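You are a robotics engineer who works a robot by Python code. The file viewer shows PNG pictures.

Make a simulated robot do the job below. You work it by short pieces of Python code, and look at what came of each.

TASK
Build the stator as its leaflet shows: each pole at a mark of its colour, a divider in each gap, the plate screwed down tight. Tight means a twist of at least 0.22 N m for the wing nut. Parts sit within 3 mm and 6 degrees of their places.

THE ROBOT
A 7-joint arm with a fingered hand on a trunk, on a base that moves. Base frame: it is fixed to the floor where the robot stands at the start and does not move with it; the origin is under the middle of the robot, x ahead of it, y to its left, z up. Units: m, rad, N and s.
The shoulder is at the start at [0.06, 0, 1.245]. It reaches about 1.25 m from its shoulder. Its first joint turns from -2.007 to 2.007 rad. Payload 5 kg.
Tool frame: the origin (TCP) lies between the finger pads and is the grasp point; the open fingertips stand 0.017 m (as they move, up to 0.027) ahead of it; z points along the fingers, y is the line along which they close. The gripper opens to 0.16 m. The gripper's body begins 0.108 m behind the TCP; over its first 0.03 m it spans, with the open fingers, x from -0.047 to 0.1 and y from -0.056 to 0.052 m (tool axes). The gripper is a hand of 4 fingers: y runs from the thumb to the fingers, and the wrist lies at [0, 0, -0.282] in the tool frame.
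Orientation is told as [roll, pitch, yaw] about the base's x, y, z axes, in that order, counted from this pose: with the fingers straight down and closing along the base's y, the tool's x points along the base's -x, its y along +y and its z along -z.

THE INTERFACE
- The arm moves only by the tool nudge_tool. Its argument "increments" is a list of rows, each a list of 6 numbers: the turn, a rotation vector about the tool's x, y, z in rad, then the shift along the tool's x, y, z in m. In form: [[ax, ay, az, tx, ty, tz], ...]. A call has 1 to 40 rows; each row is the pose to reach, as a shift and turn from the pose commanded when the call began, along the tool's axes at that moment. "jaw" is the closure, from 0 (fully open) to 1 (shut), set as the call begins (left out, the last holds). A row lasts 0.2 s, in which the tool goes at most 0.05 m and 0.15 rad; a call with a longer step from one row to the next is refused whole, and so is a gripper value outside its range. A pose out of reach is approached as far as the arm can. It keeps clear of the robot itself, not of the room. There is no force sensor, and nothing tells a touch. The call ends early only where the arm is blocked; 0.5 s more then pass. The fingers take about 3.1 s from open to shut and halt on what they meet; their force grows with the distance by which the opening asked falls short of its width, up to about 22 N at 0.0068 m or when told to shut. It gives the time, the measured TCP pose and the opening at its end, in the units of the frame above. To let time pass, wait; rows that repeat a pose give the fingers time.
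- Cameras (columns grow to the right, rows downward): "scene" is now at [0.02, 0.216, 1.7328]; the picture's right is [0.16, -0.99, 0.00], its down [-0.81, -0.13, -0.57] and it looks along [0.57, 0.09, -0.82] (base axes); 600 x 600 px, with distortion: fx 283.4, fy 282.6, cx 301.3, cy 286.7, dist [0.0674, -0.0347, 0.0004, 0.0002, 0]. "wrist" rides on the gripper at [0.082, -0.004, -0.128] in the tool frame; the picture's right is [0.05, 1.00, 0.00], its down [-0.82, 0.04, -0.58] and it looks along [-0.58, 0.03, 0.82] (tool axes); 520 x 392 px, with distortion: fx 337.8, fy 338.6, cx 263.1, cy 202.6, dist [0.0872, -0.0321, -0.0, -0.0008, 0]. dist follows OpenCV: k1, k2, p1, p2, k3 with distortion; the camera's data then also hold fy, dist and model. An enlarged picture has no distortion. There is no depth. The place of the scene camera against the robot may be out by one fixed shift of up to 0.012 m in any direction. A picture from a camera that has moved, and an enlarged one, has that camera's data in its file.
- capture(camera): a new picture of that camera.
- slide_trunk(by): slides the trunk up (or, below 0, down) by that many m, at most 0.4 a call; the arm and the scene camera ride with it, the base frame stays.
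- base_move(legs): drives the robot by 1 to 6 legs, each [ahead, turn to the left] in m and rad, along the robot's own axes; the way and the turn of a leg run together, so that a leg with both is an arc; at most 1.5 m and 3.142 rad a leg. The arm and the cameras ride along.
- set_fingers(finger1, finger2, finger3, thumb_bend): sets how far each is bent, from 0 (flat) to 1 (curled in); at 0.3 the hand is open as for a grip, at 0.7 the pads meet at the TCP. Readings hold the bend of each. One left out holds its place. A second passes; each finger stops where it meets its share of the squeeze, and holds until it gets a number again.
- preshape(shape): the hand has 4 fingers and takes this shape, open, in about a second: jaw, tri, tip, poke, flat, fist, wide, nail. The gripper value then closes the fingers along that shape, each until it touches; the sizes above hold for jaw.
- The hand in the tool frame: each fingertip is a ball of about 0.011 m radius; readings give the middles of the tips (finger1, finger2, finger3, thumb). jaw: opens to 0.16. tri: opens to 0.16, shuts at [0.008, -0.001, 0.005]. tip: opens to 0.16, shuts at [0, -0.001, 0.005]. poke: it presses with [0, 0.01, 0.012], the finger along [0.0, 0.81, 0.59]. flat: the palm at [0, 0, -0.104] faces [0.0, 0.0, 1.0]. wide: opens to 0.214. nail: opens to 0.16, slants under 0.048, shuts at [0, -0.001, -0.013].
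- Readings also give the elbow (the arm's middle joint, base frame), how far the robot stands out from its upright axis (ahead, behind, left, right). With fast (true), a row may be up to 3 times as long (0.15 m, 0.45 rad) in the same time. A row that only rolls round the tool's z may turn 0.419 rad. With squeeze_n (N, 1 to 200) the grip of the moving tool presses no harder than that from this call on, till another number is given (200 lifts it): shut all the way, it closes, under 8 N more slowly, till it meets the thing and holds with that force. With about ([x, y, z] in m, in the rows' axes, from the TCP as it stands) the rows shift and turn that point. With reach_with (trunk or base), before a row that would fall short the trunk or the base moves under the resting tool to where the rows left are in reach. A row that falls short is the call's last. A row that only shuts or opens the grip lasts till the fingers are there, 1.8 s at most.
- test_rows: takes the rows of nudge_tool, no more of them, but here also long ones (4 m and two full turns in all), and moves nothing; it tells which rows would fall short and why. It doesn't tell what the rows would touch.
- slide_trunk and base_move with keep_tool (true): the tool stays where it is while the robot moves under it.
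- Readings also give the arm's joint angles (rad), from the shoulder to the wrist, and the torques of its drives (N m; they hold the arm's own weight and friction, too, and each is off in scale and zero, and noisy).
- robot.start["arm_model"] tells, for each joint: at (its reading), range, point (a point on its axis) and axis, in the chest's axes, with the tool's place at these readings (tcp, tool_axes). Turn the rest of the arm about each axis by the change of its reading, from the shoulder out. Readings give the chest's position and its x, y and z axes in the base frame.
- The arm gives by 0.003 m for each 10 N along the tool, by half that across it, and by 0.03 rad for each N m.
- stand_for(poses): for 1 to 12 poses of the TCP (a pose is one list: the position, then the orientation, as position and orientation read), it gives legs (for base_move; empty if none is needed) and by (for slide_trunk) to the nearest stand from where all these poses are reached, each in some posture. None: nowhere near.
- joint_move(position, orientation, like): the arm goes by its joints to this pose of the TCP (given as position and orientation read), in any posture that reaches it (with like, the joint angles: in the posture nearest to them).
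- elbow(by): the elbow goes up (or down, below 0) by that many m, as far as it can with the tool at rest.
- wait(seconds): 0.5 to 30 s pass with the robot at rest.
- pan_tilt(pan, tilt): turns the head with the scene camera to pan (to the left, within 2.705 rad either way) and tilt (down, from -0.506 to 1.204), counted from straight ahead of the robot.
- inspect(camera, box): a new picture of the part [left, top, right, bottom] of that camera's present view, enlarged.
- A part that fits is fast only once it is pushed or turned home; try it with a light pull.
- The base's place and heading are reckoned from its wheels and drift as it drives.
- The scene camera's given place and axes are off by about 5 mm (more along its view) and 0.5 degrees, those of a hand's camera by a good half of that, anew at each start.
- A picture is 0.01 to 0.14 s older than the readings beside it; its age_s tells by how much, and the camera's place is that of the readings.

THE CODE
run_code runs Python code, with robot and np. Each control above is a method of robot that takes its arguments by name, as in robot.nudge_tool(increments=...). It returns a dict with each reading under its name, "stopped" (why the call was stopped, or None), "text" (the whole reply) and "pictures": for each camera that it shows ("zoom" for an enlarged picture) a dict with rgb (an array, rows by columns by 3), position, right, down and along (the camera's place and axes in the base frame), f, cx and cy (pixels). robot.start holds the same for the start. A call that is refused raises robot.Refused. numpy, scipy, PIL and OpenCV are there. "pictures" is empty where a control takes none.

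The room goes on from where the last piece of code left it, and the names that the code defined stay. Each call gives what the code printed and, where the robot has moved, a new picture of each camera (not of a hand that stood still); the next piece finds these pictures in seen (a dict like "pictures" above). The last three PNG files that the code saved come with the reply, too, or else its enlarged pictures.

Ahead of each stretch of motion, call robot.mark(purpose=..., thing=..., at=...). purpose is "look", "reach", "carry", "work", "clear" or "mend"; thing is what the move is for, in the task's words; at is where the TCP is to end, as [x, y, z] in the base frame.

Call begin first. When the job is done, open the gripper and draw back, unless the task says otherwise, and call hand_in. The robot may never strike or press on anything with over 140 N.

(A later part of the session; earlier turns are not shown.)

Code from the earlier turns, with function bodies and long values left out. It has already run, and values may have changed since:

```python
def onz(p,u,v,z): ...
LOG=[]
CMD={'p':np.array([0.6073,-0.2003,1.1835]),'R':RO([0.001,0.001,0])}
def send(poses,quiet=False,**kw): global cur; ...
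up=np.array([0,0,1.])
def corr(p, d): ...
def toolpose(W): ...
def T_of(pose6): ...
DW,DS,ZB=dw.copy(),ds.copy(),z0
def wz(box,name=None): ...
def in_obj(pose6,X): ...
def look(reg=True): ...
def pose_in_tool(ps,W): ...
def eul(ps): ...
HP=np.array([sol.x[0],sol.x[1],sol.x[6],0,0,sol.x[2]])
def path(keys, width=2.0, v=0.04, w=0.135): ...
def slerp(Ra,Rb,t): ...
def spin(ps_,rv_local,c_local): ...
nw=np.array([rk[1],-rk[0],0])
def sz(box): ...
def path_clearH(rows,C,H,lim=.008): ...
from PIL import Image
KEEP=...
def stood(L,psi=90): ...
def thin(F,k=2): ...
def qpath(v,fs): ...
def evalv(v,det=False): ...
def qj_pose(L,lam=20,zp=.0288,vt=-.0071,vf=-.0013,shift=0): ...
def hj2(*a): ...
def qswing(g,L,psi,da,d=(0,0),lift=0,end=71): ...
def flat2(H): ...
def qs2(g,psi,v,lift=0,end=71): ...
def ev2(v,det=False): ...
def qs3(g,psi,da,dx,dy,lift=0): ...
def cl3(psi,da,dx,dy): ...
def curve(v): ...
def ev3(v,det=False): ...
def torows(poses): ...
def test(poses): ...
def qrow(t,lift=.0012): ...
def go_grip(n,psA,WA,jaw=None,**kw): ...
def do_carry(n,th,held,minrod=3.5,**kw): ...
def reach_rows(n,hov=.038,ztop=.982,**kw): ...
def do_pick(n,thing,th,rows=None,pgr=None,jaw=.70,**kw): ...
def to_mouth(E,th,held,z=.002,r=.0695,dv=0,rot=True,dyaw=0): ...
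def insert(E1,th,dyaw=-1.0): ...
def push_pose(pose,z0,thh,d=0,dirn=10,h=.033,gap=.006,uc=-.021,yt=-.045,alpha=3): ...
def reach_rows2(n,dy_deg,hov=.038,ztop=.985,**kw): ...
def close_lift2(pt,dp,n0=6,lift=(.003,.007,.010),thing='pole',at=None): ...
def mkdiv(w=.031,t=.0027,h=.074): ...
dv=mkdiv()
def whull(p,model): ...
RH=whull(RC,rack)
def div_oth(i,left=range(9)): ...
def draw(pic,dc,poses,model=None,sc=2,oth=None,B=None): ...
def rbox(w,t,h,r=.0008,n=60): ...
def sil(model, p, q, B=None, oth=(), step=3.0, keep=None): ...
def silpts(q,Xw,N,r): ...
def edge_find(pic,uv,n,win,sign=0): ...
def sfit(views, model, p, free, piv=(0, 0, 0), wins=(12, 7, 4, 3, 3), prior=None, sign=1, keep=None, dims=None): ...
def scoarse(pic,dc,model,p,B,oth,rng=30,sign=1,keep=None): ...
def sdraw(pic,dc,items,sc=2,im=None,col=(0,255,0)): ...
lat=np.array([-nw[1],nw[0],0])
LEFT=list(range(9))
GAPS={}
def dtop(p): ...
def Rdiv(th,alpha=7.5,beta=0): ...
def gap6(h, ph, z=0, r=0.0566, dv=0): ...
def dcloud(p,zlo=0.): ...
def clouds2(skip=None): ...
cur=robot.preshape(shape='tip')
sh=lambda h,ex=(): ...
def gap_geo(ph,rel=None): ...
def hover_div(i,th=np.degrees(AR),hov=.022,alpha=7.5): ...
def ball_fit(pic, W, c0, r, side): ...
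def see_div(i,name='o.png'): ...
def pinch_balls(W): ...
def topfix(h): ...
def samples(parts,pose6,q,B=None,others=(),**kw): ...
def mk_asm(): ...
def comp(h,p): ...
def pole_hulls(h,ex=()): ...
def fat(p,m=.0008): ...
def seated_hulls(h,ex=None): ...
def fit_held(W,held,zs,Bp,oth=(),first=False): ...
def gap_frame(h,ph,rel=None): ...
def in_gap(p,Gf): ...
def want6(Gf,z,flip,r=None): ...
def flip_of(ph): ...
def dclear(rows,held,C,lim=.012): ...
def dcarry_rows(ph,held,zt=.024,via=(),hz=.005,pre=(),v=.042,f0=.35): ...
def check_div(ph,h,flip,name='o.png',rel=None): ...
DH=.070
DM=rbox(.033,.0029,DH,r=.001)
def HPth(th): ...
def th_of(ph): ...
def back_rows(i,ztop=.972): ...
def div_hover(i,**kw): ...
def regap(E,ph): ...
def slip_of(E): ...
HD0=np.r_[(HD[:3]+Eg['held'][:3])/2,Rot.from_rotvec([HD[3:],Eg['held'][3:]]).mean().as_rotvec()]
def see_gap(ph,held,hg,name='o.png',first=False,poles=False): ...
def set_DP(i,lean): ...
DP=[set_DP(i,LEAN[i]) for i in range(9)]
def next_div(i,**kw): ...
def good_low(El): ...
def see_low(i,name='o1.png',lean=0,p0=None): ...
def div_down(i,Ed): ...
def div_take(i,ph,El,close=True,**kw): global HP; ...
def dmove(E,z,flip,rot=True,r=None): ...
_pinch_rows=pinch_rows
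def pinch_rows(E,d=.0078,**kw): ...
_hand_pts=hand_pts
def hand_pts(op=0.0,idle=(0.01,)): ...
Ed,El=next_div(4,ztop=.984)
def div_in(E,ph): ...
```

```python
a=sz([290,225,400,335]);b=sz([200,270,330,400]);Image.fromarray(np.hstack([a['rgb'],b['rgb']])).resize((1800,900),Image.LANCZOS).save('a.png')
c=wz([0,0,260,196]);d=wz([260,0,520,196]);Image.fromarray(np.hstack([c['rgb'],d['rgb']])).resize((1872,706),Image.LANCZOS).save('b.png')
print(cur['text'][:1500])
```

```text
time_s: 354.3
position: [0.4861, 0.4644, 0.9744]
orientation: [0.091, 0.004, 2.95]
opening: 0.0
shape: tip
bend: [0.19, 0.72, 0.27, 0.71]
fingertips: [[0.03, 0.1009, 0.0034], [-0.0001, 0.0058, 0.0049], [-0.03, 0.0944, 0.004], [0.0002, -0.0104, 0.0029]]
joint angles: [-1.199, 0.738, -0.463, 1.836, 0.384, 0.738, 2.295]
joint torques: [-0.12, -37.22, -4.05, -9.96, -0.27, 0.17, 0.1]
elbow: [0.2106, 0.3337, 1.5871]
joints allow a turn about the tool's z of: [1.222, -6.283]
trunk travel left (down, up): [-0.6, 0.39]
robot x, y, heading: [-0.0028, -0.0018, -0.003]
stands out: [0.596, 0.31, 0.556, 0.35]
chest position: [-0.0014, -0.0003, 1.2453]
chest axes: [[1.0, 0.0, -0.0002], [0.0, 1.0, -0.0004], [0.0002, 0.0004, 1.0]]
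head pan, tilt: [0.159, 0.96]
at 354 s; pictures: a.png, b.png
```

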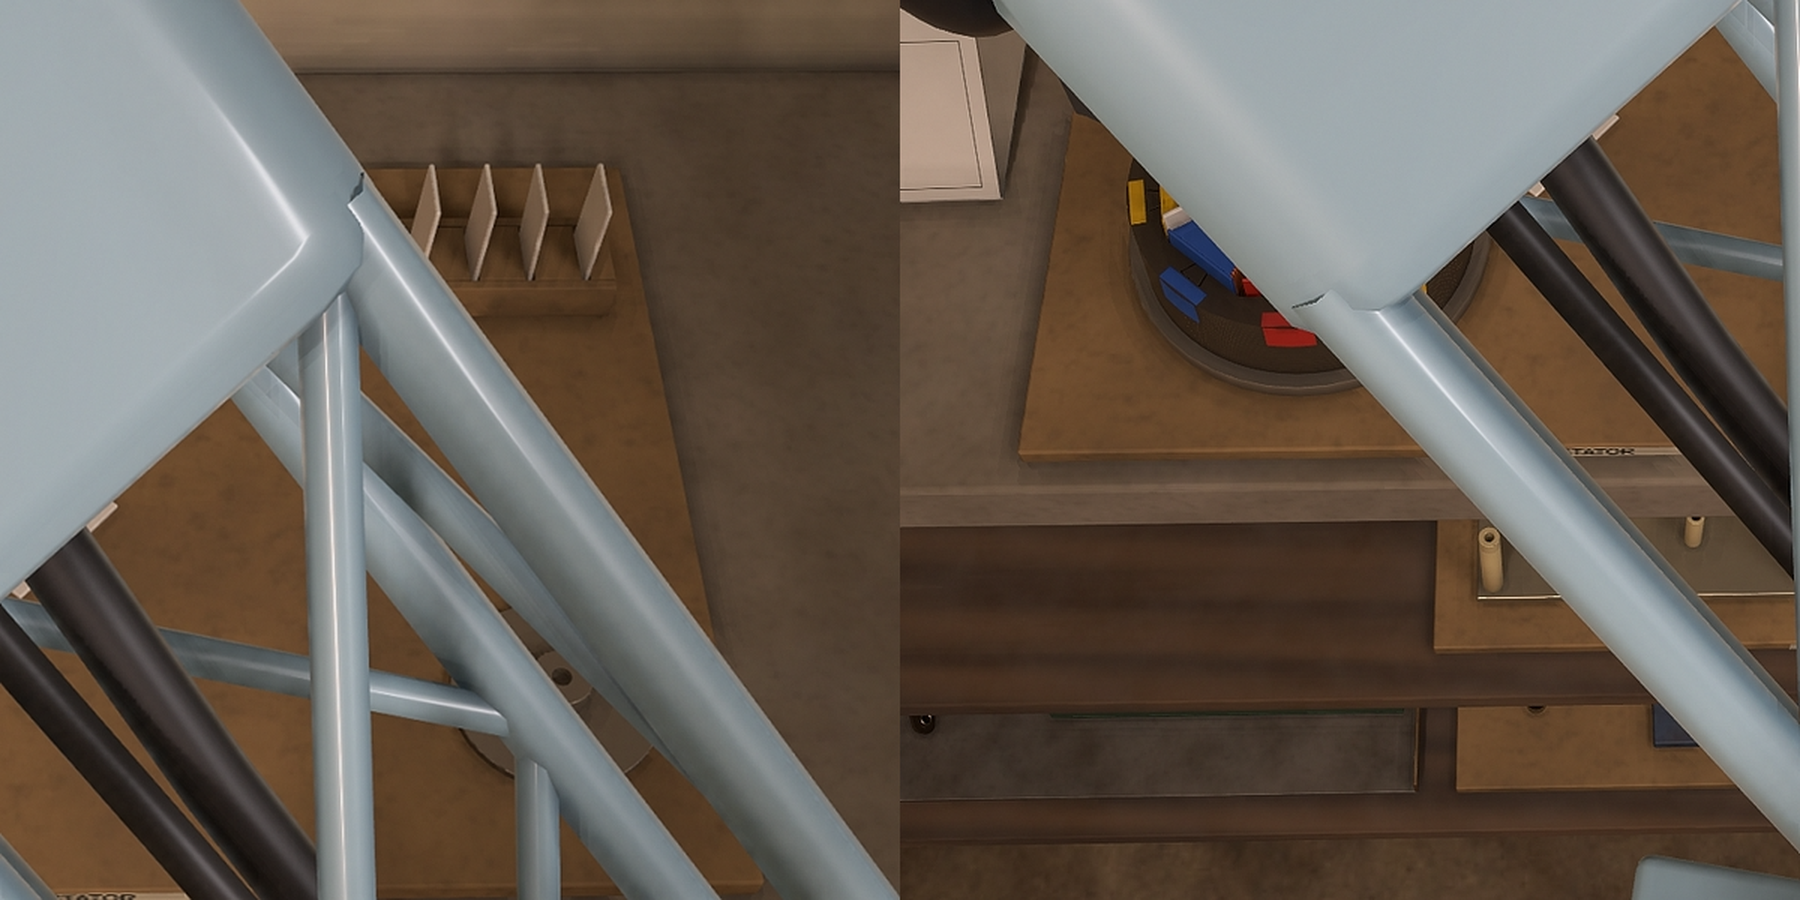

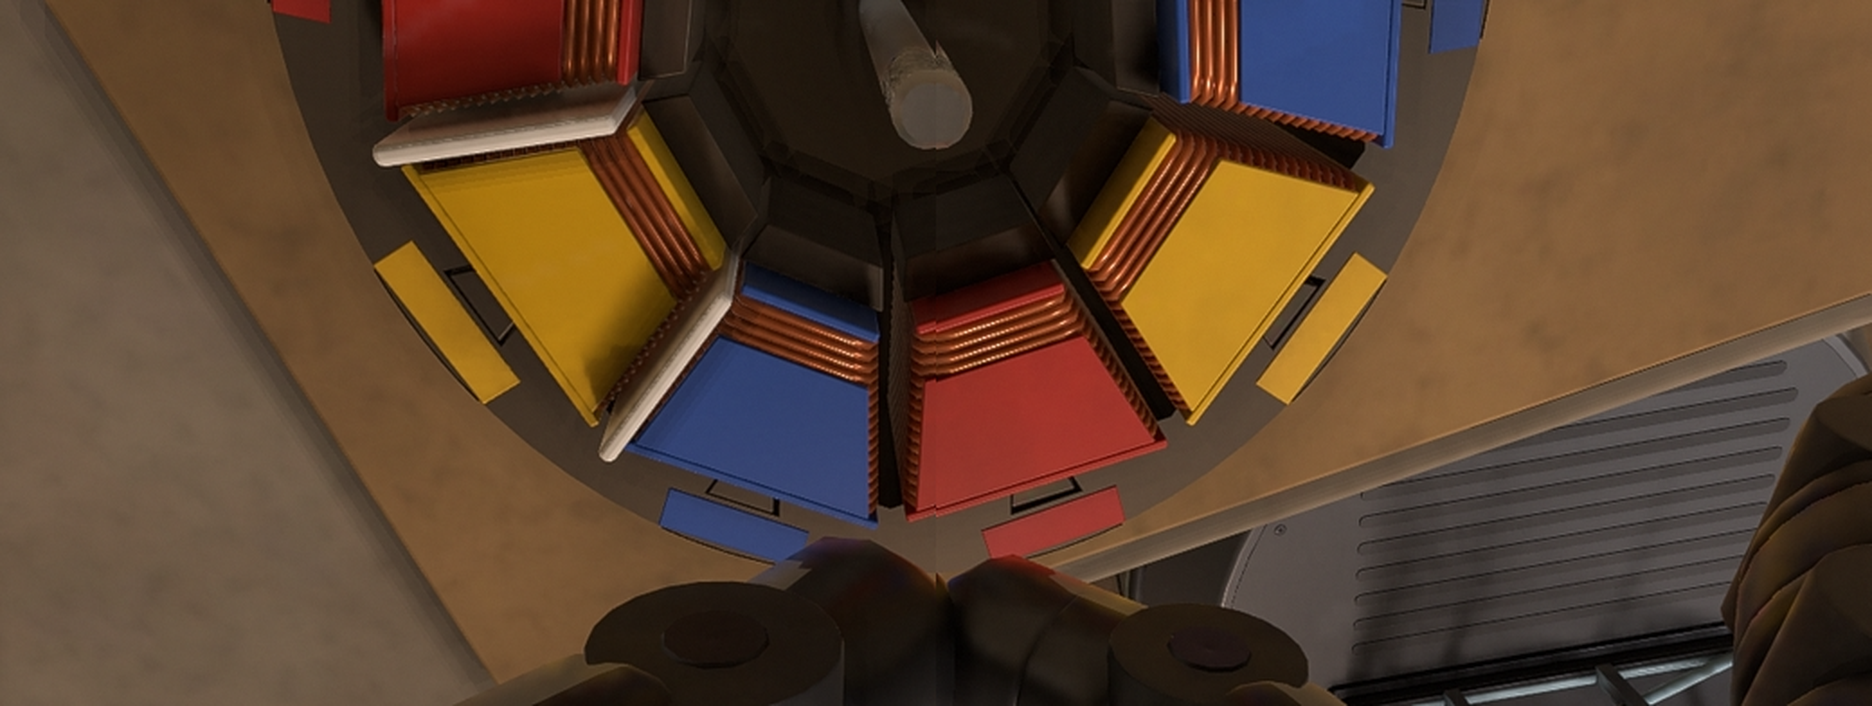

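```python
keep=dict(p=CMD['p'].copy(),R=CMD['R'].copy());idx=[k for k,l in enumerate(LOG) if l[2].get('opening',1)<.002 and l[0][0]>.77 and l[0][2]<.91 and l[2]['time_s']>290]
for k,(ph,kw) in zip(idx[1:],[(50,{}),(90,{}),(130,dict(zt=.061,via=[(.585,.425,.85)],f0=.4)),(170,dict(via=[(.535,.418,.95)],f0=.45))]):
    CMD['p'],CMD['R']=LOG[k][0].copy(),LOG[k][1].copy();pg=CMD['p'].copy();Rg=CMD['R'].copy()
    rows,_=dcarry_rows(ph,HD0,pre=[(pg+up*.004,Rg,.008),(pg+up*.040-nw*.001,Rg,.02)],**kw)
    print(ph,LOG[k][2]['time_s'],LOG[k+1][2]['time_s'],len(rows),[np.round(np.array([(p-pg)@nw,(p-pg)@lat,(p-pg)[2]])*1000).astype(int).tolist() for p,R in rows[:9]])
CMD.update(keep)
S=robot.capture(camera='scene')['pictures']['scene'];z=sz([284,278,314,308]);Image.fromarray(z['rgb']).resize((1200,1200),Image.LANCZOS).save('a.png')
print(onz(corr(S,DS),304,286.7,ZB+.003),onz(corr(S,DS),292.4,297.1,ZB+.003))
```

```text
50 305.7 308.9 13 [[0, 0, 3], [0, 0, 14], [-3, 3, 33], [-15, 20, 52], [-36, 48, 70], [-57, 78, 86], [-80, 110, 92], [-104, 143, 93], [-128, 177, 93]]
90 319.5 323.2 16 [[0, 0, 3], [0, 0, 14], [-3, 3, 33], [-16, 21, 50], [-37, 50, 66], [-59, 81, 82], [-79, 109, 91], [-98, 135, 93], [-116, 160, 93]]
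130 335.6 339.8 18 [[0, 0, 3], [0, 0, 14], [-3, 3, 32], [-15, 17, 51], [-37, 44, 69], [-59, 71, 87], [-83, 100, 100], [-108, 130, 109], [-133, 160, 116]]
170 350.7 354.3 16 [[0, 0, 3], [0, 0, 14], [-3, 3, 32], [-17, 18, 48], [-42, 44, 61], [-67, 72, 75], [-93, 100, 87], [-119, 129, 94], [-146, 158, 94]]
[0.6441 0.3068 0.8363] [0.5887 0.3432 0.8363]
at 354 s; pictures: a.png
```

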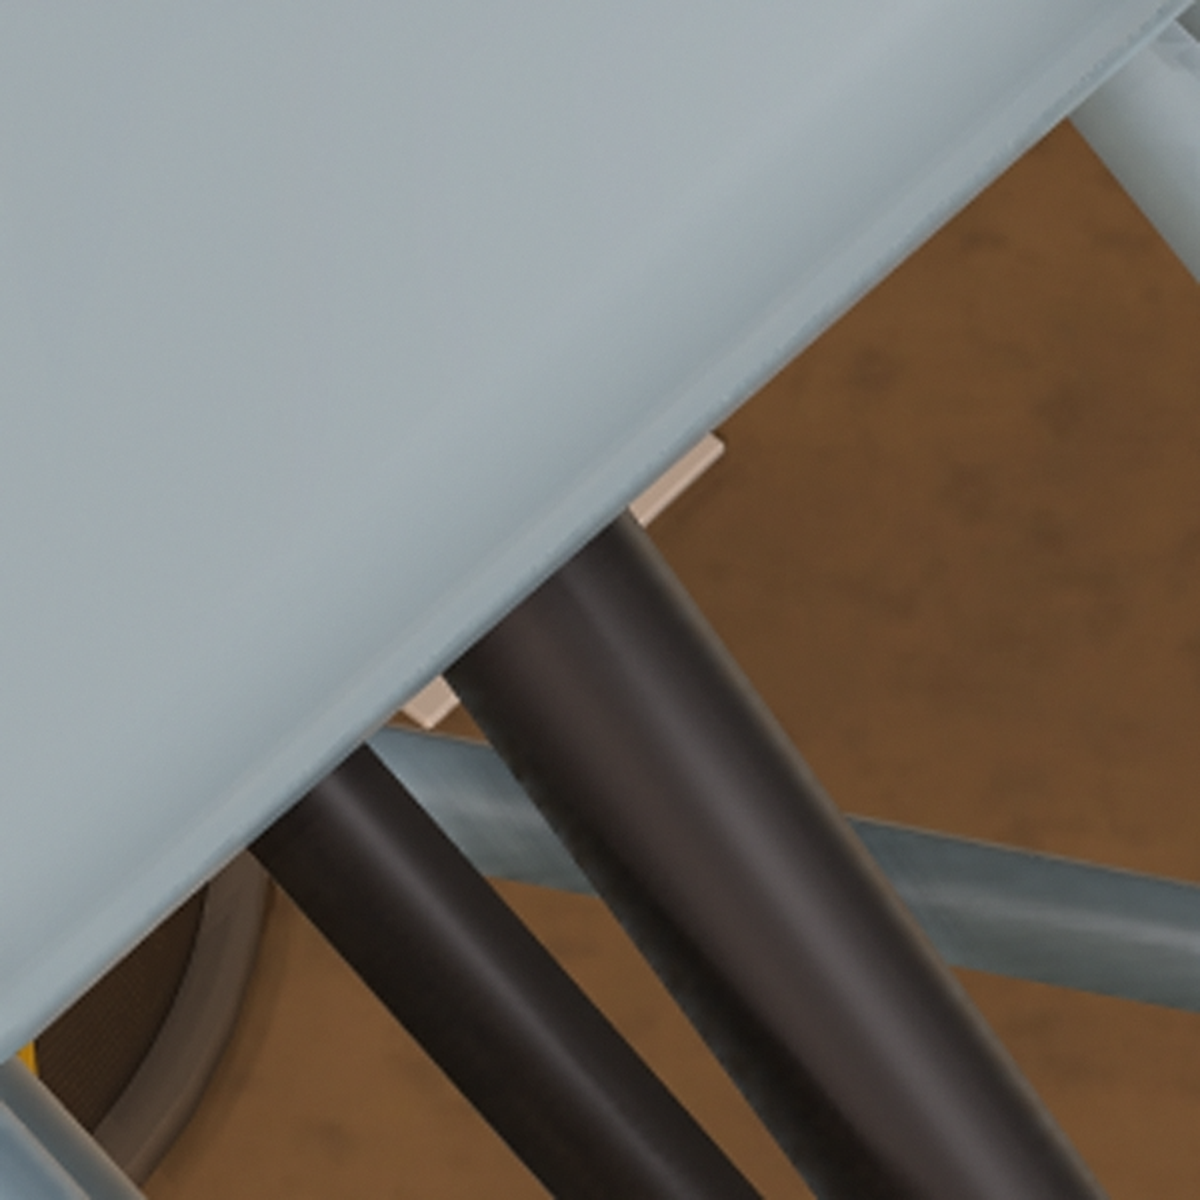

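```python
def div_hover(i,rows=None,jaw=None,**kw):
    rows=rows or back_rows(i,**kw);c=path_clearH(rows,clouds2(),hand_pts(.008,(.01,.27) if jaw else (.01,)),.010);r=test(rows);print(len(rows),c,r)
    if not r.startswith('every') or any(v[0]<(2 if v[1]<1 else 6) for v in c.values()): return None
    robot.mark(purpose='reach',thing='divider',at=[float(v) for v in dtop(DP[i])]);send(rows,quiet=True,**({'jaw':jaw} if jaw else {}));E=see_div(i)
    if i+1 in LEFT:
        z=wz([250,85,390,191]);oth=RH+whull(E['p'],dv);g=DP[i+1].copy();g[:3]+=E['p'][:3]-DP[i][:3];g=scoarse(z,DW,DM,g,E['B'],oth,rng=24);q=corr(z,DW);d=dtop(g)-q['position'];g[:3]+=d*(dtop(E['p'])[2]-dtop(g)[2])/d[2]
        p,info=sfit([(z,DW,E['B'],oth)],DM,g,(0,1,3),piv=(0,0,DH),wins=(8,5,3));E['nb']=-(dtop(p)-dtop(E['p']))@lat;print(' neighbour at',round(E['nb']*1000,1),'lean',eul(p)[0],info['n'],info['med'])
    else: E['nb']=1
    return E
ph_,Rh_=hover_div(5,hov=.018);p0_=CMD['p'].copy();R0_=CMD['R'].copy();d=ph_-p0_
rows=path([(np.r_[p0_[:2]+d[:2]*.35,.984],slerp(R0_,Rh_,.5),.045),(np.r_[p0_[:2]+d[:2]*.95,ph_[2]+.014],Rh_,.045),(ph_,Rh_,.018)],width=2,w=.14)
Ed=div_hover(5,rows=rows,jaw=.955)
z=sz([265,262,325,322]);Image.fromarray(z['rgb']).resize((1200,1200),Image.LANCZOS).save('a.png');KEEP['fallen']=dict(z=[z])
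```

```text
13 {} every row is in reach
D5 top [0.813  0.1798 0.9034] vs model [ 1.6 -0.5  0.4] [ 3.22  0.   10.06] 291 0.07 0.99 | finger [ 0.  13.2  6.1] [ -2.1 -10.6  16.8] thumb [  0.  -16.9   7.9] [-2.1 19.  11.1] 0.36 0.53
 neighbour at 27.5 lean 2.49 98 0.1
at 357 s; pictures: scene, wrist, o.png, a.png
```

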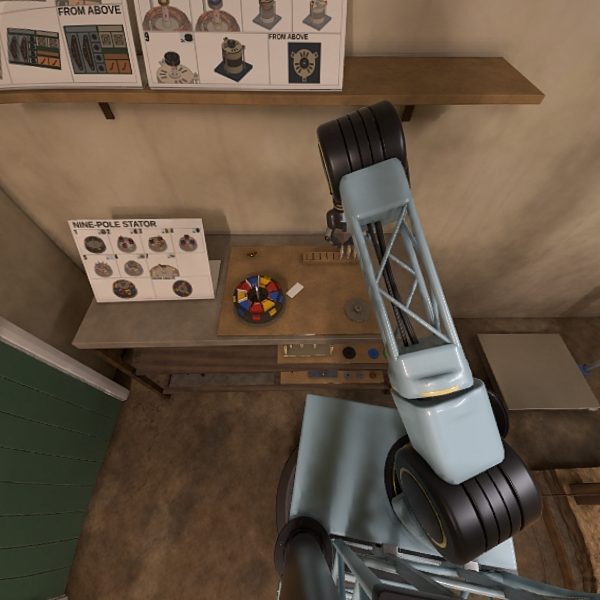

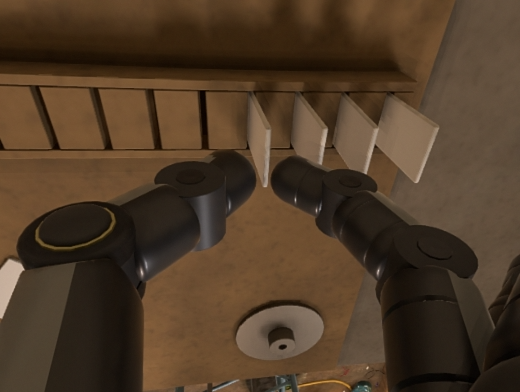

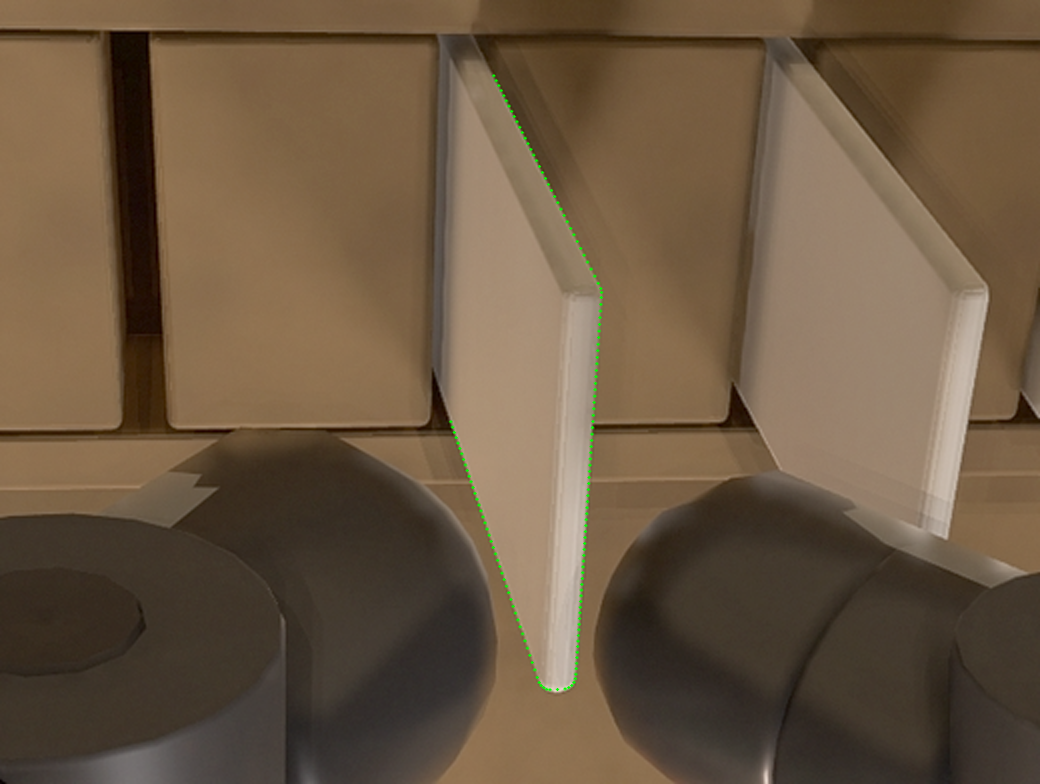

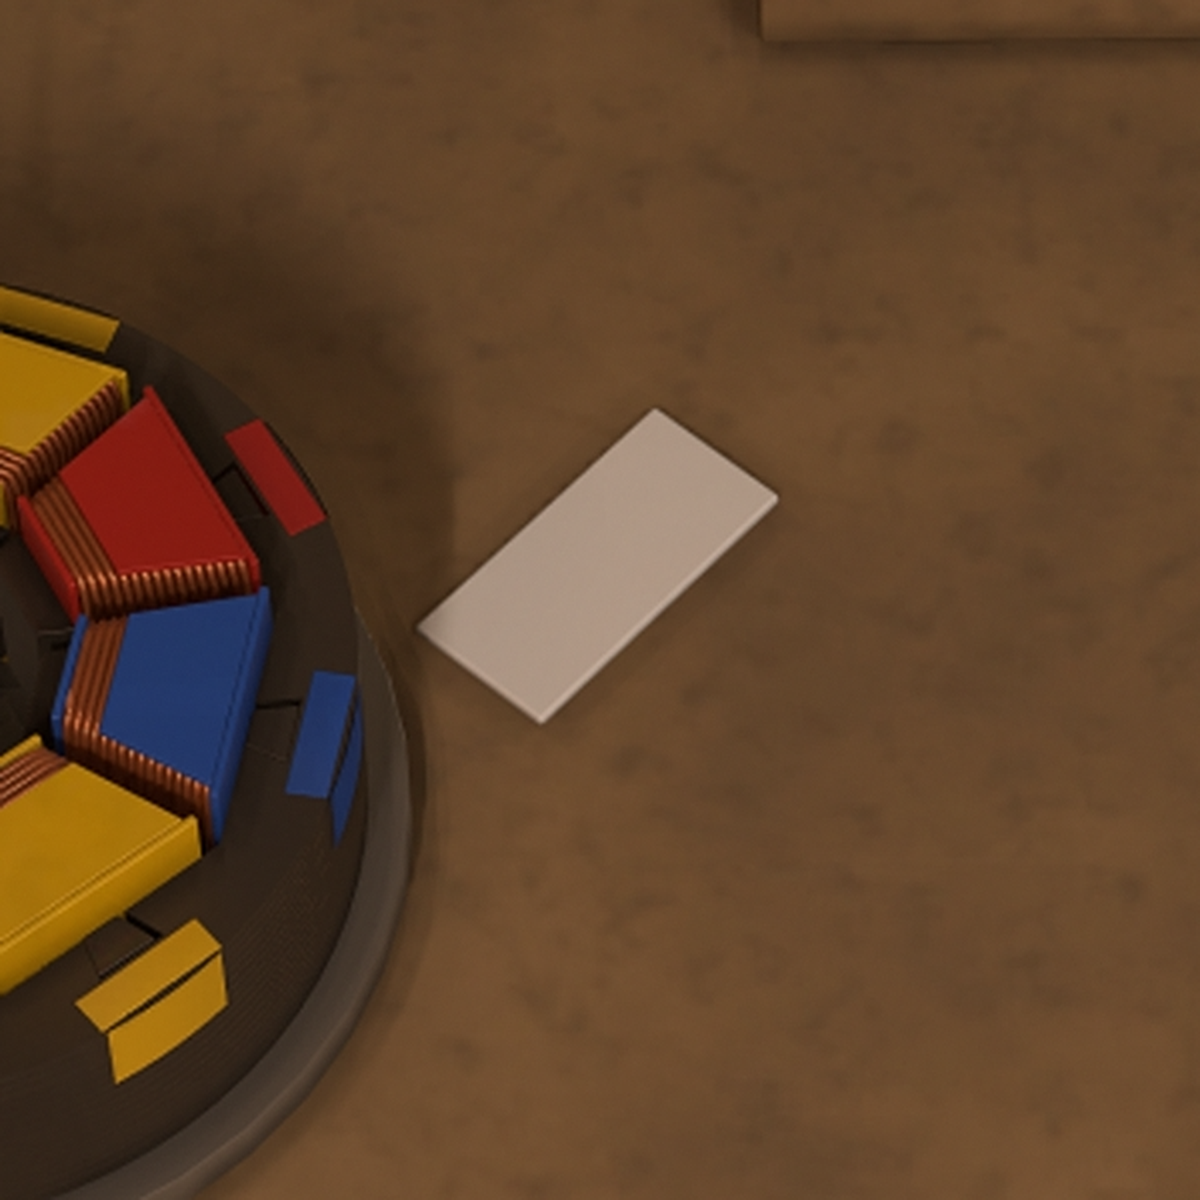

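```python
def pinch_rows(E,d=.0072,**kw):
    rows=_pinch_rows(E,d=d,**kw);s=(rows[-1][0]-CMD['p'])@nw;return [(p-nw*s*.4*min(1,(k+1)/2),R) for k,(p,R) in enumerate(rows)]
def div_take(i,ph,El,close=True,**kw):
    global HP
    pg=CMD['p'].copy();Rg=CMD['R'].copy()
    R,t=T_of(pose_in_tool(El['p'],El['W']));top=t+R@[0,0,DH];R0,t0=T_of(HD0);top0=t0+R0@[0,0,DH];held=HD0.copy();held[:3]+=(top-top0+[0,0,-.0012])*[1,0,1]
    keepHP=HP;HP=HPth(th_of(ph));rows,pe=dcarry_rows(ph,held,pre=[(pg+up*.004,Rg,.008),(pg+up*.050,Rg,.018)],**dict(dict(v=.036),**kw));HP=keepHP
    C=clouds2(i);a=dclear(rows,held,C);b=path_clearH(rows,C,hand_pts(0.0,(.01,.26)),.012);r=test(rows);print(len(rows),a,b,r,[np.round(np.array([(p-pg)@nw,(p-pg)@lat,(p-pg)[2]])*1000).astype(int).tolist() for p,R in rows[:5]])
    if not r.startswith('every') or any(v[0]<6.5 and v[1]<len(rows)-3 for v in a.values()) or any(v[0]<6 and v[1]>2 for v in b.values()): print('not going');return None
    if close:
        send([(pg,Rg)]*3,jaw=1.0,squeeze_n=5,quiet=True);print(cur['time_s'],cur['fingertips'],cur['opening'])
        t_=np.array(cur['fingertips'])
        if t_[1,1]-t_[3,1]>.0245: print('not yet shut');return None
    LEFT.remove(i);robot.mark(purpose='carry',thing='divider',at=[float(v) for v in pe-up*.05]);send(rows,quiet=True);print(cur['time_s'],cur['fingertips'])
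    return see_gap(ph,held,HPth(th_of(ph)),first=True)
El=div_down(5,Ed);print(good_low(El))
```

```text
to edge [  2.6  -2.1 -15.6] slant 4.1 -7.5
[[0.0297, 0.1234, -0.014], [-0.0003, 0.0135, 0.006], [-0.0299, 0.1249, -0.0153], [-0.0001, -0.0158, 0.0042]]
top [0.8113 0.1831 0.903 ] [-0.42  0.   10.11] 232 0.15 0.97 finger [ -1.4 -13.4  -5. ] thumb [-1.1 15.9 -7. ]
True
at 359 s; pictures: scene, wrist, o1.png
```

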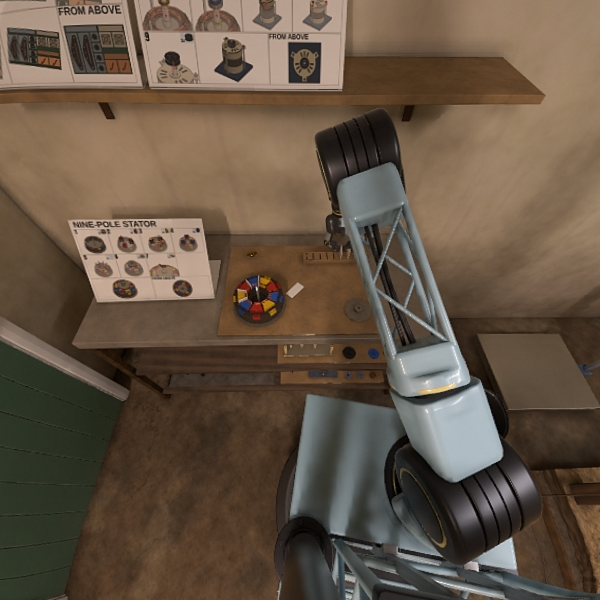

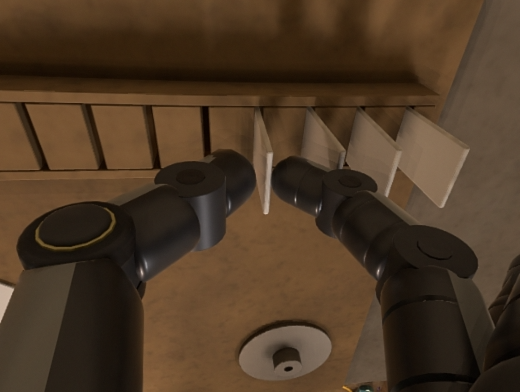

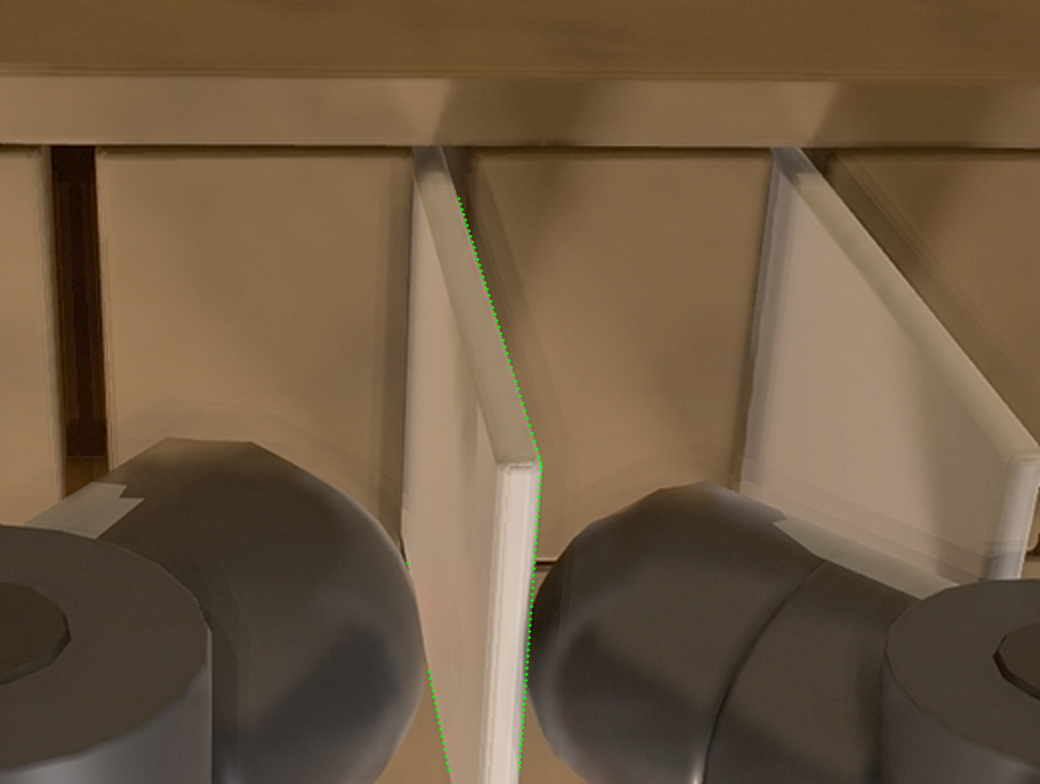

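```python
Eg=div_take(5,170,El,via=[(.535,.416,.95)],f0=.35)
```

```text
19 {'poles': (np.float64(4.0), 18)} {'f2/D6': (5.4, 0), 'f1/D8': (10.3, 0), 'f3/D8': (8.5, 0)} every row is in reach [[0, 0, 3], [0, 0, 13], [0, 0, 30], [-4, 5, 46], [-17, 21, 59]]
360.2 [[0.0292, 0.1093, -0.0031], [0.0001, 0.0098, 0.0062], [-0.0299, 0.1114, -0.0036], [0.0001, -0.0115, 0.0048]] 0.0
364.4 [[0.03, 0.1004, 0.002], [0.0001, 0.0098, 0.0062], [-0.03, 0.1003, 0.0017], [0.0001, -0.0115, 0.0048]]
housing [0.5435 0.4572 0.8916] 29.84 320 0.14  gap [4.8 5.8 6.5 5.9 3.6] r in 38.5
 divider (267, 0.12, 0.99) outer [73.6  1.1  5.7] inner [40.6  1.1  5.8] top [57.3  1.6 75.8] | as held: outer [73.9  1.2  5.9] inner [40.9  1.2  5.8]
at 364 s; pictures: scene, wrist, o.png
```

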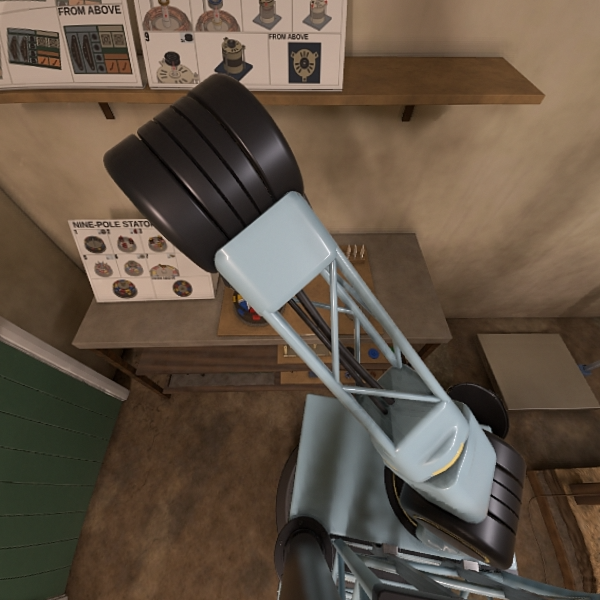

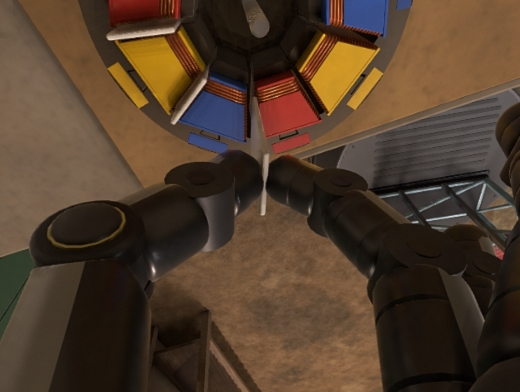

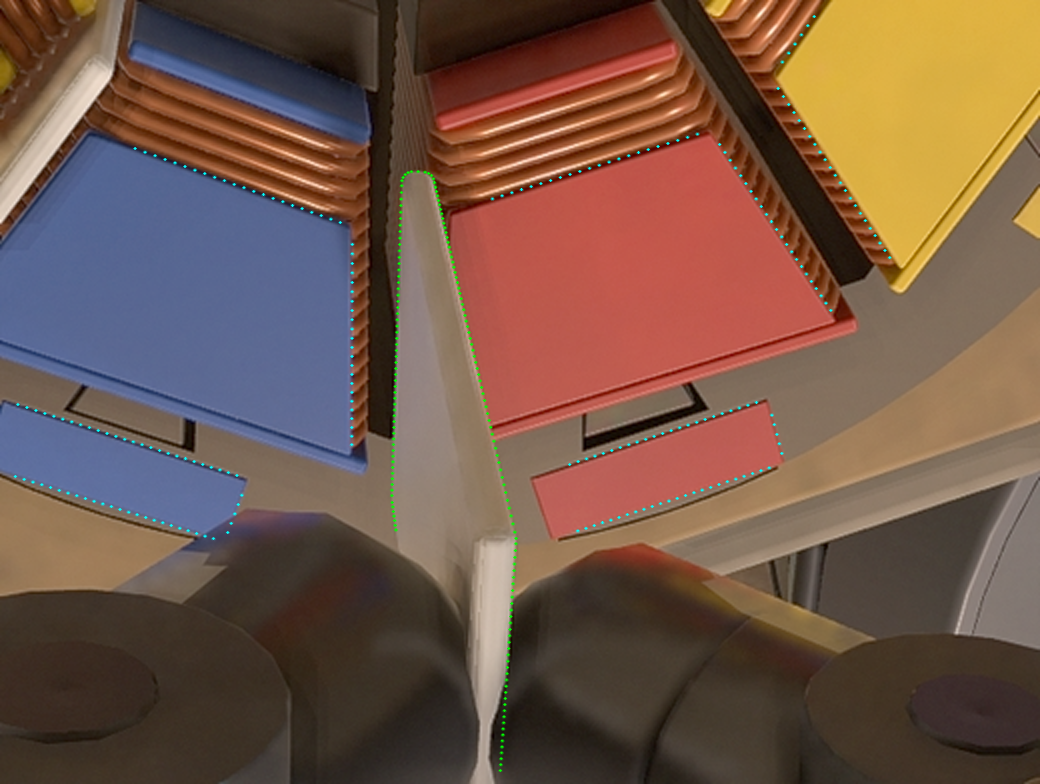

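```python
E3,ok=div_in(Eg,170)
```

```text
move mm [  0.6   1.  -13.8] [0. 0. 0.]
housing [0.5437 0.4585 0.8911] 29.78 260 0.17  gap [4.8 5.8 6.5 5.9 3.6] r in 38.5
 divider  outer [74.1 -0.7 -9.2] inner [41.1 -0.7 -9.1] top [57.8 -0.1 60.9] | as held: outer [74.1 -0.7 -9.2] inner [41.1 -0.7 -9.1]
 slip of top corners mm [[0.0, -0.0], [-0.0, 0.0]] 139 0.11 0.99
 thumb at 62.4 to -46.4
move mm [  0.7  -0.9 -37.3] [0. 0. 0.]
housing [0.544  0.4578 0.8926] 29.54 175 0.23  gap [4.8 5.8 6.5 5.9 3.6] r in 38.5
 divider  outer [ 72.5  -0.5 -49. ] inner [ 39.5  -0.6 -48.9] top [56.3  0.  21.1] | as held: outer [ 72.5  -0.5 -49. ] inner [ 39.5  -0.6 -48.9]
 slip of top corners mm [[0.0, -0.3], [-0.0, 0.1]] 144 0.11 0.97
[[0.0301, 0.1222, -0.0117], [-0.0001, 0.0133, 0.006], [-0.0299, 0.1238, -0.0144], [0.0002, -0.0165, 0.004]]
seated divider 170 top (r,v,z over poles) [55.9  0.4  8.9] rot [ 0. -0.  0.] 72 0.14 0.97 [ 1.08  0.2   1.6  12.28  2.42]
at 369 s; pictures: scene, wrist, o1.png, o2.png, o.png
```

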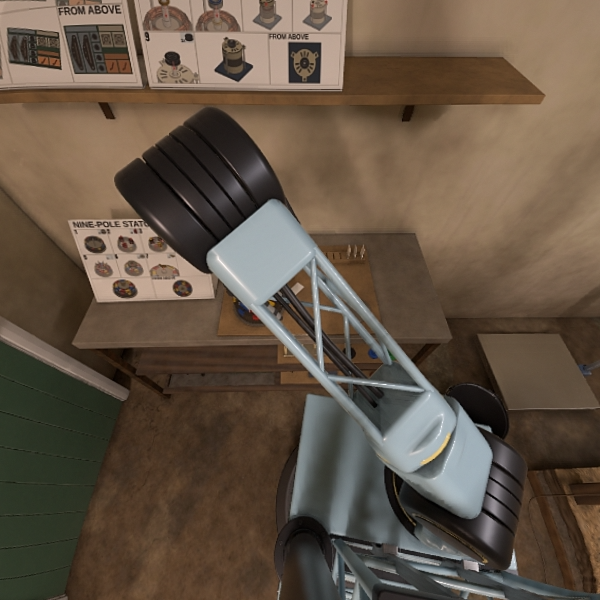

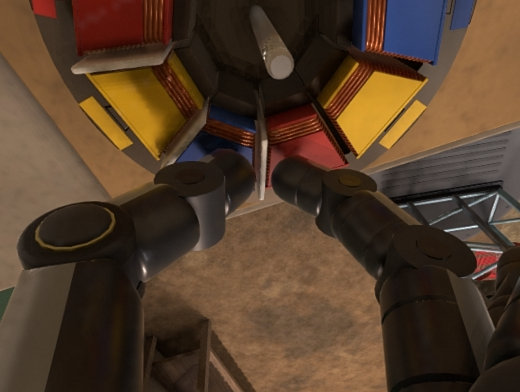

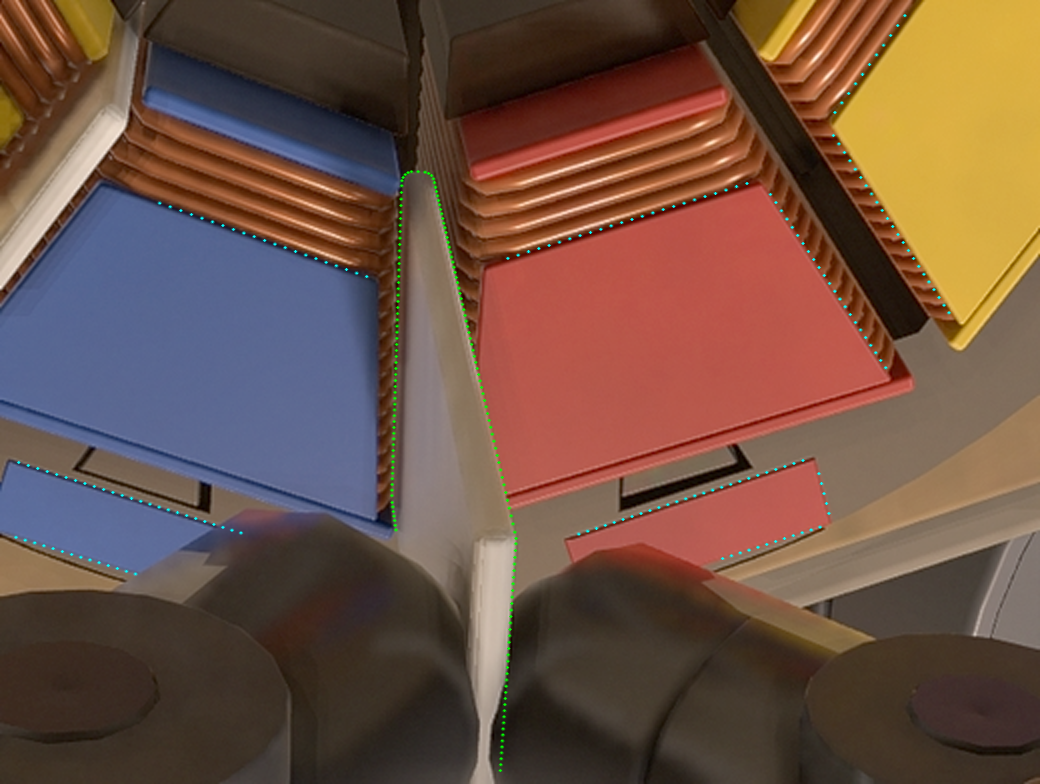

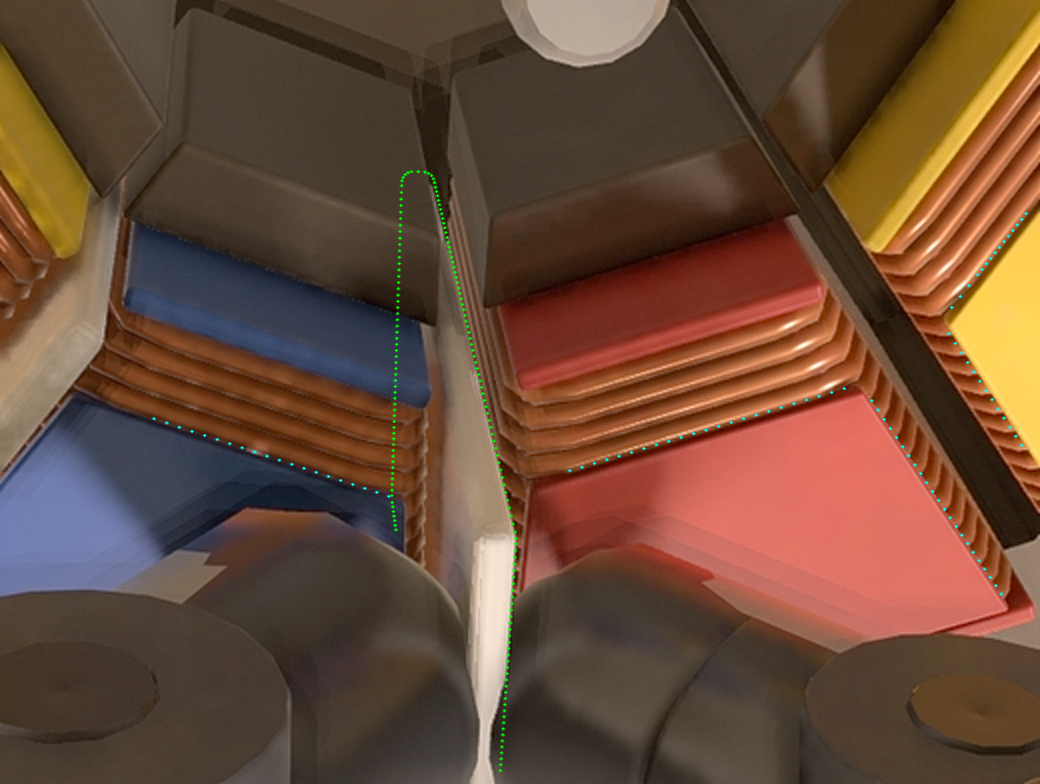

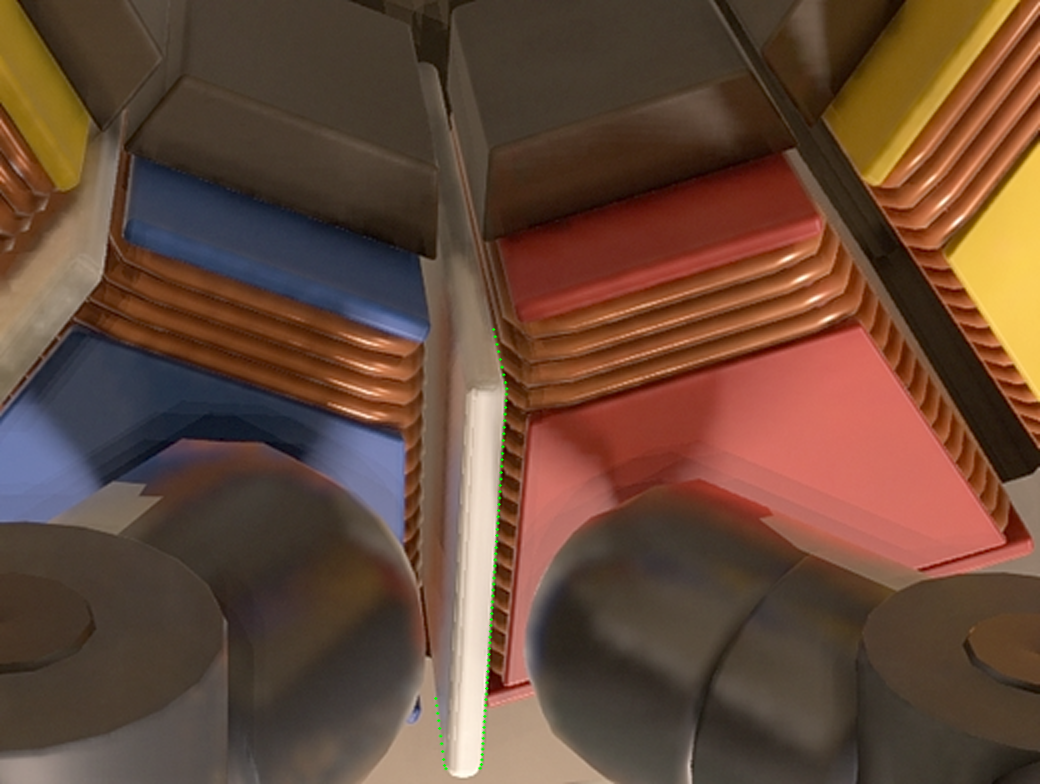

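```python
Ed,El=next_div(6,ztop=.980);print(El is not None and good_low(El))
```

```text
15 {'thumb/poles': (8.2, 0), 'thumb/G170': (9.4, 0), 'f2/G170': (6.9, 0)} every row is in reach
D6 top [0.817  0.1526 0.9026] vs model [ 0.7 -0.  -0.4] [2.41 0.   9.96] 198 0.06 1.0 | finger [ 0.  13.5  6.6] [ -3.2 -15.8  19.2] thumb [  0.  -16.5   8.4] [-3.2 13.7 13.5] 0.42 0.37
 neighbour at 25.7 lean 0.17 94 0.14
to edge [  2.7   3.5 -18.5] slant 3.6 -7.4
[[0.03, 0.1243, -0.0153], [-0.0001, 0.0133, 0.006], [-0.0299, 0.1224, -0.0135], [0.0002, -0.0165, 0.004]]
top [0.8056 0.1545 0.9041] [-3.72 -0.06  8.12] 125 0.06 0.98 finger [ 10.3 -10.8  -9.2] thumb [ 10.5  19.1 -11.1]
False
at 374 s; pictures: scene, wrist, o.png, o1.png
```

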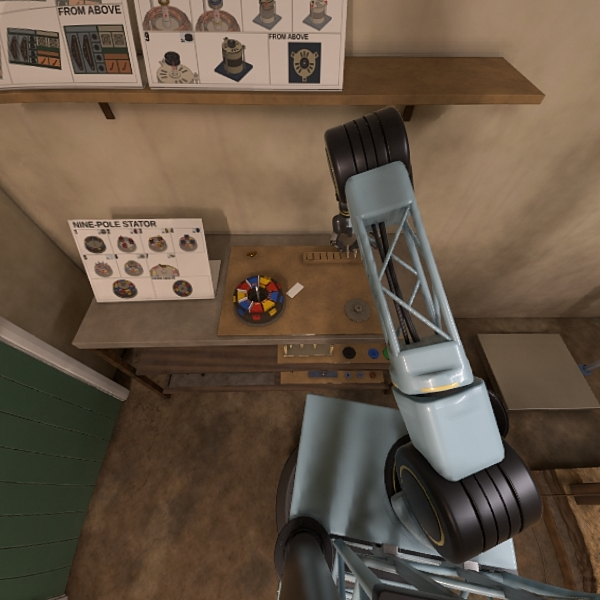

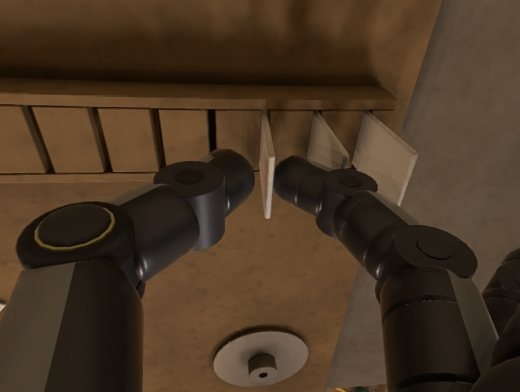

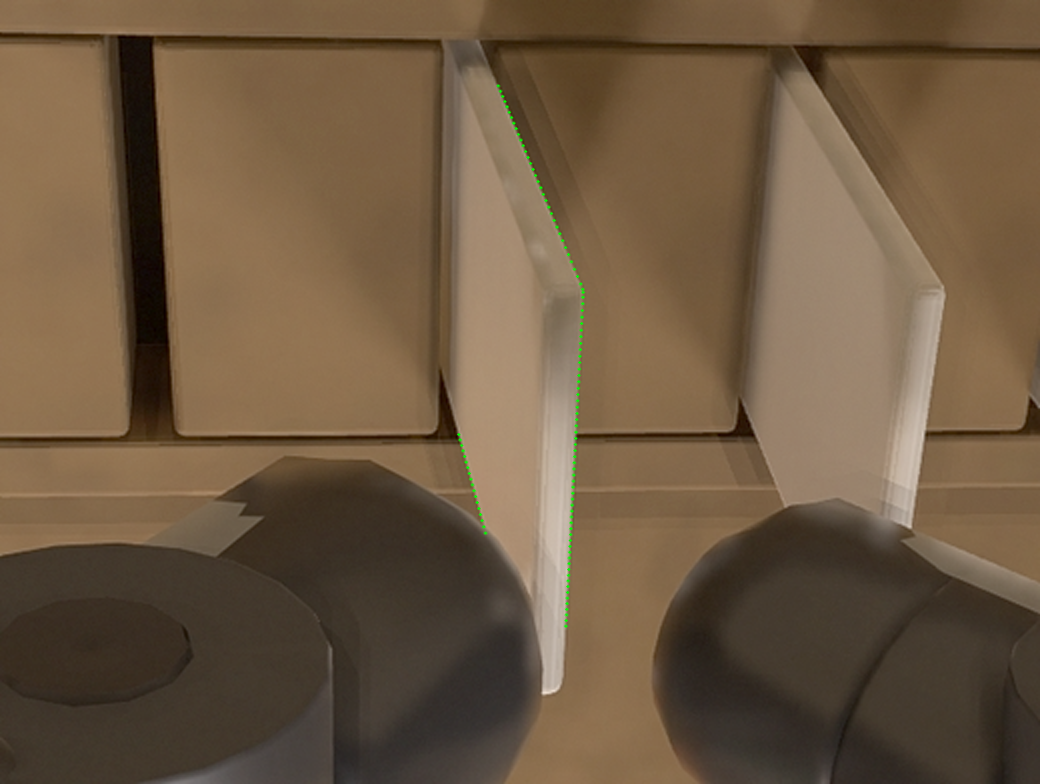

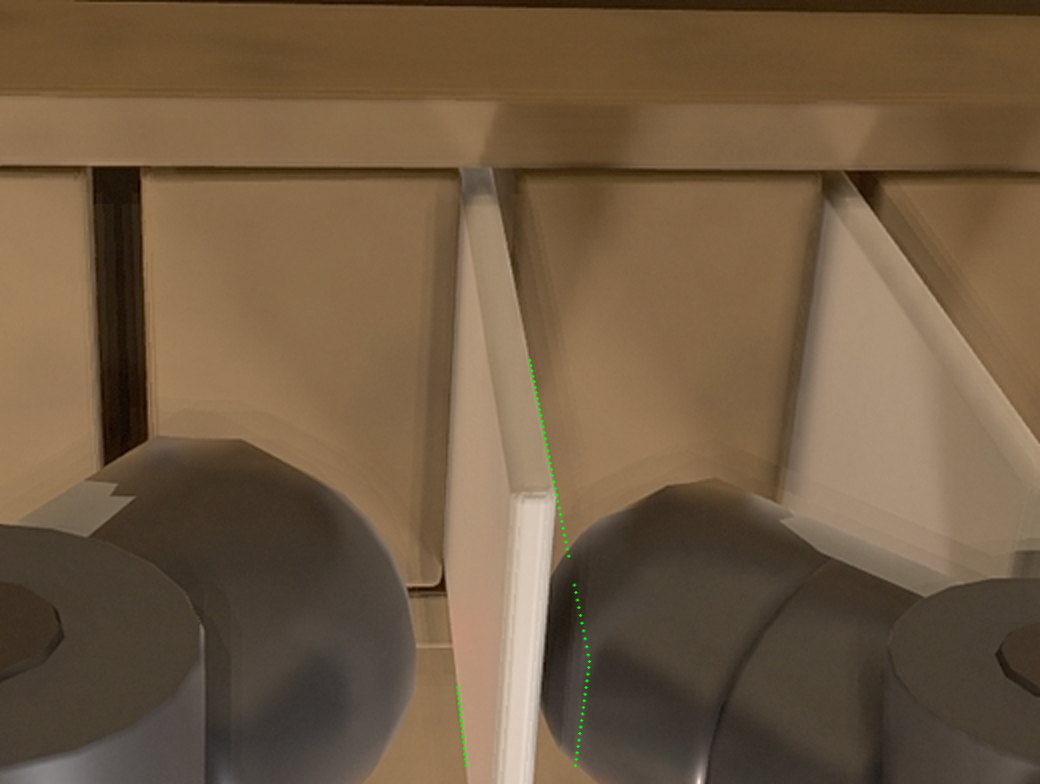

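```python
def see_low(i,name='o1.png',lean=0,p0=None):
    W,B=look();B=B*[1,1,1,.93];oth=div_oth(i,LEFT);p0=DP[i] if p0 is None else p0;z1=wz([195,85,345,198]);z2=wz([205,140,335,238]);best=None
    for l in(-3,-1.5,0,1.5):
        g=spin(p0,np.radians([l-eul(p0)[0],0,0]),(0,0,.012));p=scoarse(z1,DW,DM,g,B,oth,rng=20)
        p,info=sfit([(z1,DW,B,oth),(z2,DW,B,oth)],DM,p,(0,1,2,3,5),piv=(0,0,DH),wins=(10,6,4,3,3),prior=[.002,.003,.001,.03,.01])
        if best is None or info['n']*info['inl']>best[1]['n']*best[1]['inl']: best=(p,info)
    p,info=best;t_=np.array(cur['fingertips']);p_,R_=toolpose(W);loc=lambda c:np.round(np.array([(p_+R_@c-dtop(p))@a for a in(nw,lat,up)])*1000,1)
    print('top',np.round(dtop(p),4),eul(p),info['n'],info['med'],info['inl'],'finger',loc(t_[1]),'thumb',loc(t_[3]))
    Image.fromarray(sdraw(z1,DW,[(DM,p,B,oth)])).save(name);return dict(W=W,B=B,p=p,info=info)
El=see_low(6,p0=Ed['p']);print(good_low(El))
```

```text
top [0.8154 0.1582 0.9019] [-3.83  0.02 10.18] 274 0.11 1.0 finger [  0.  -12.7  -7. ] thumb [ 0.3 17.1 -8.9]
True
at 374 s; pictures: o1.png
```

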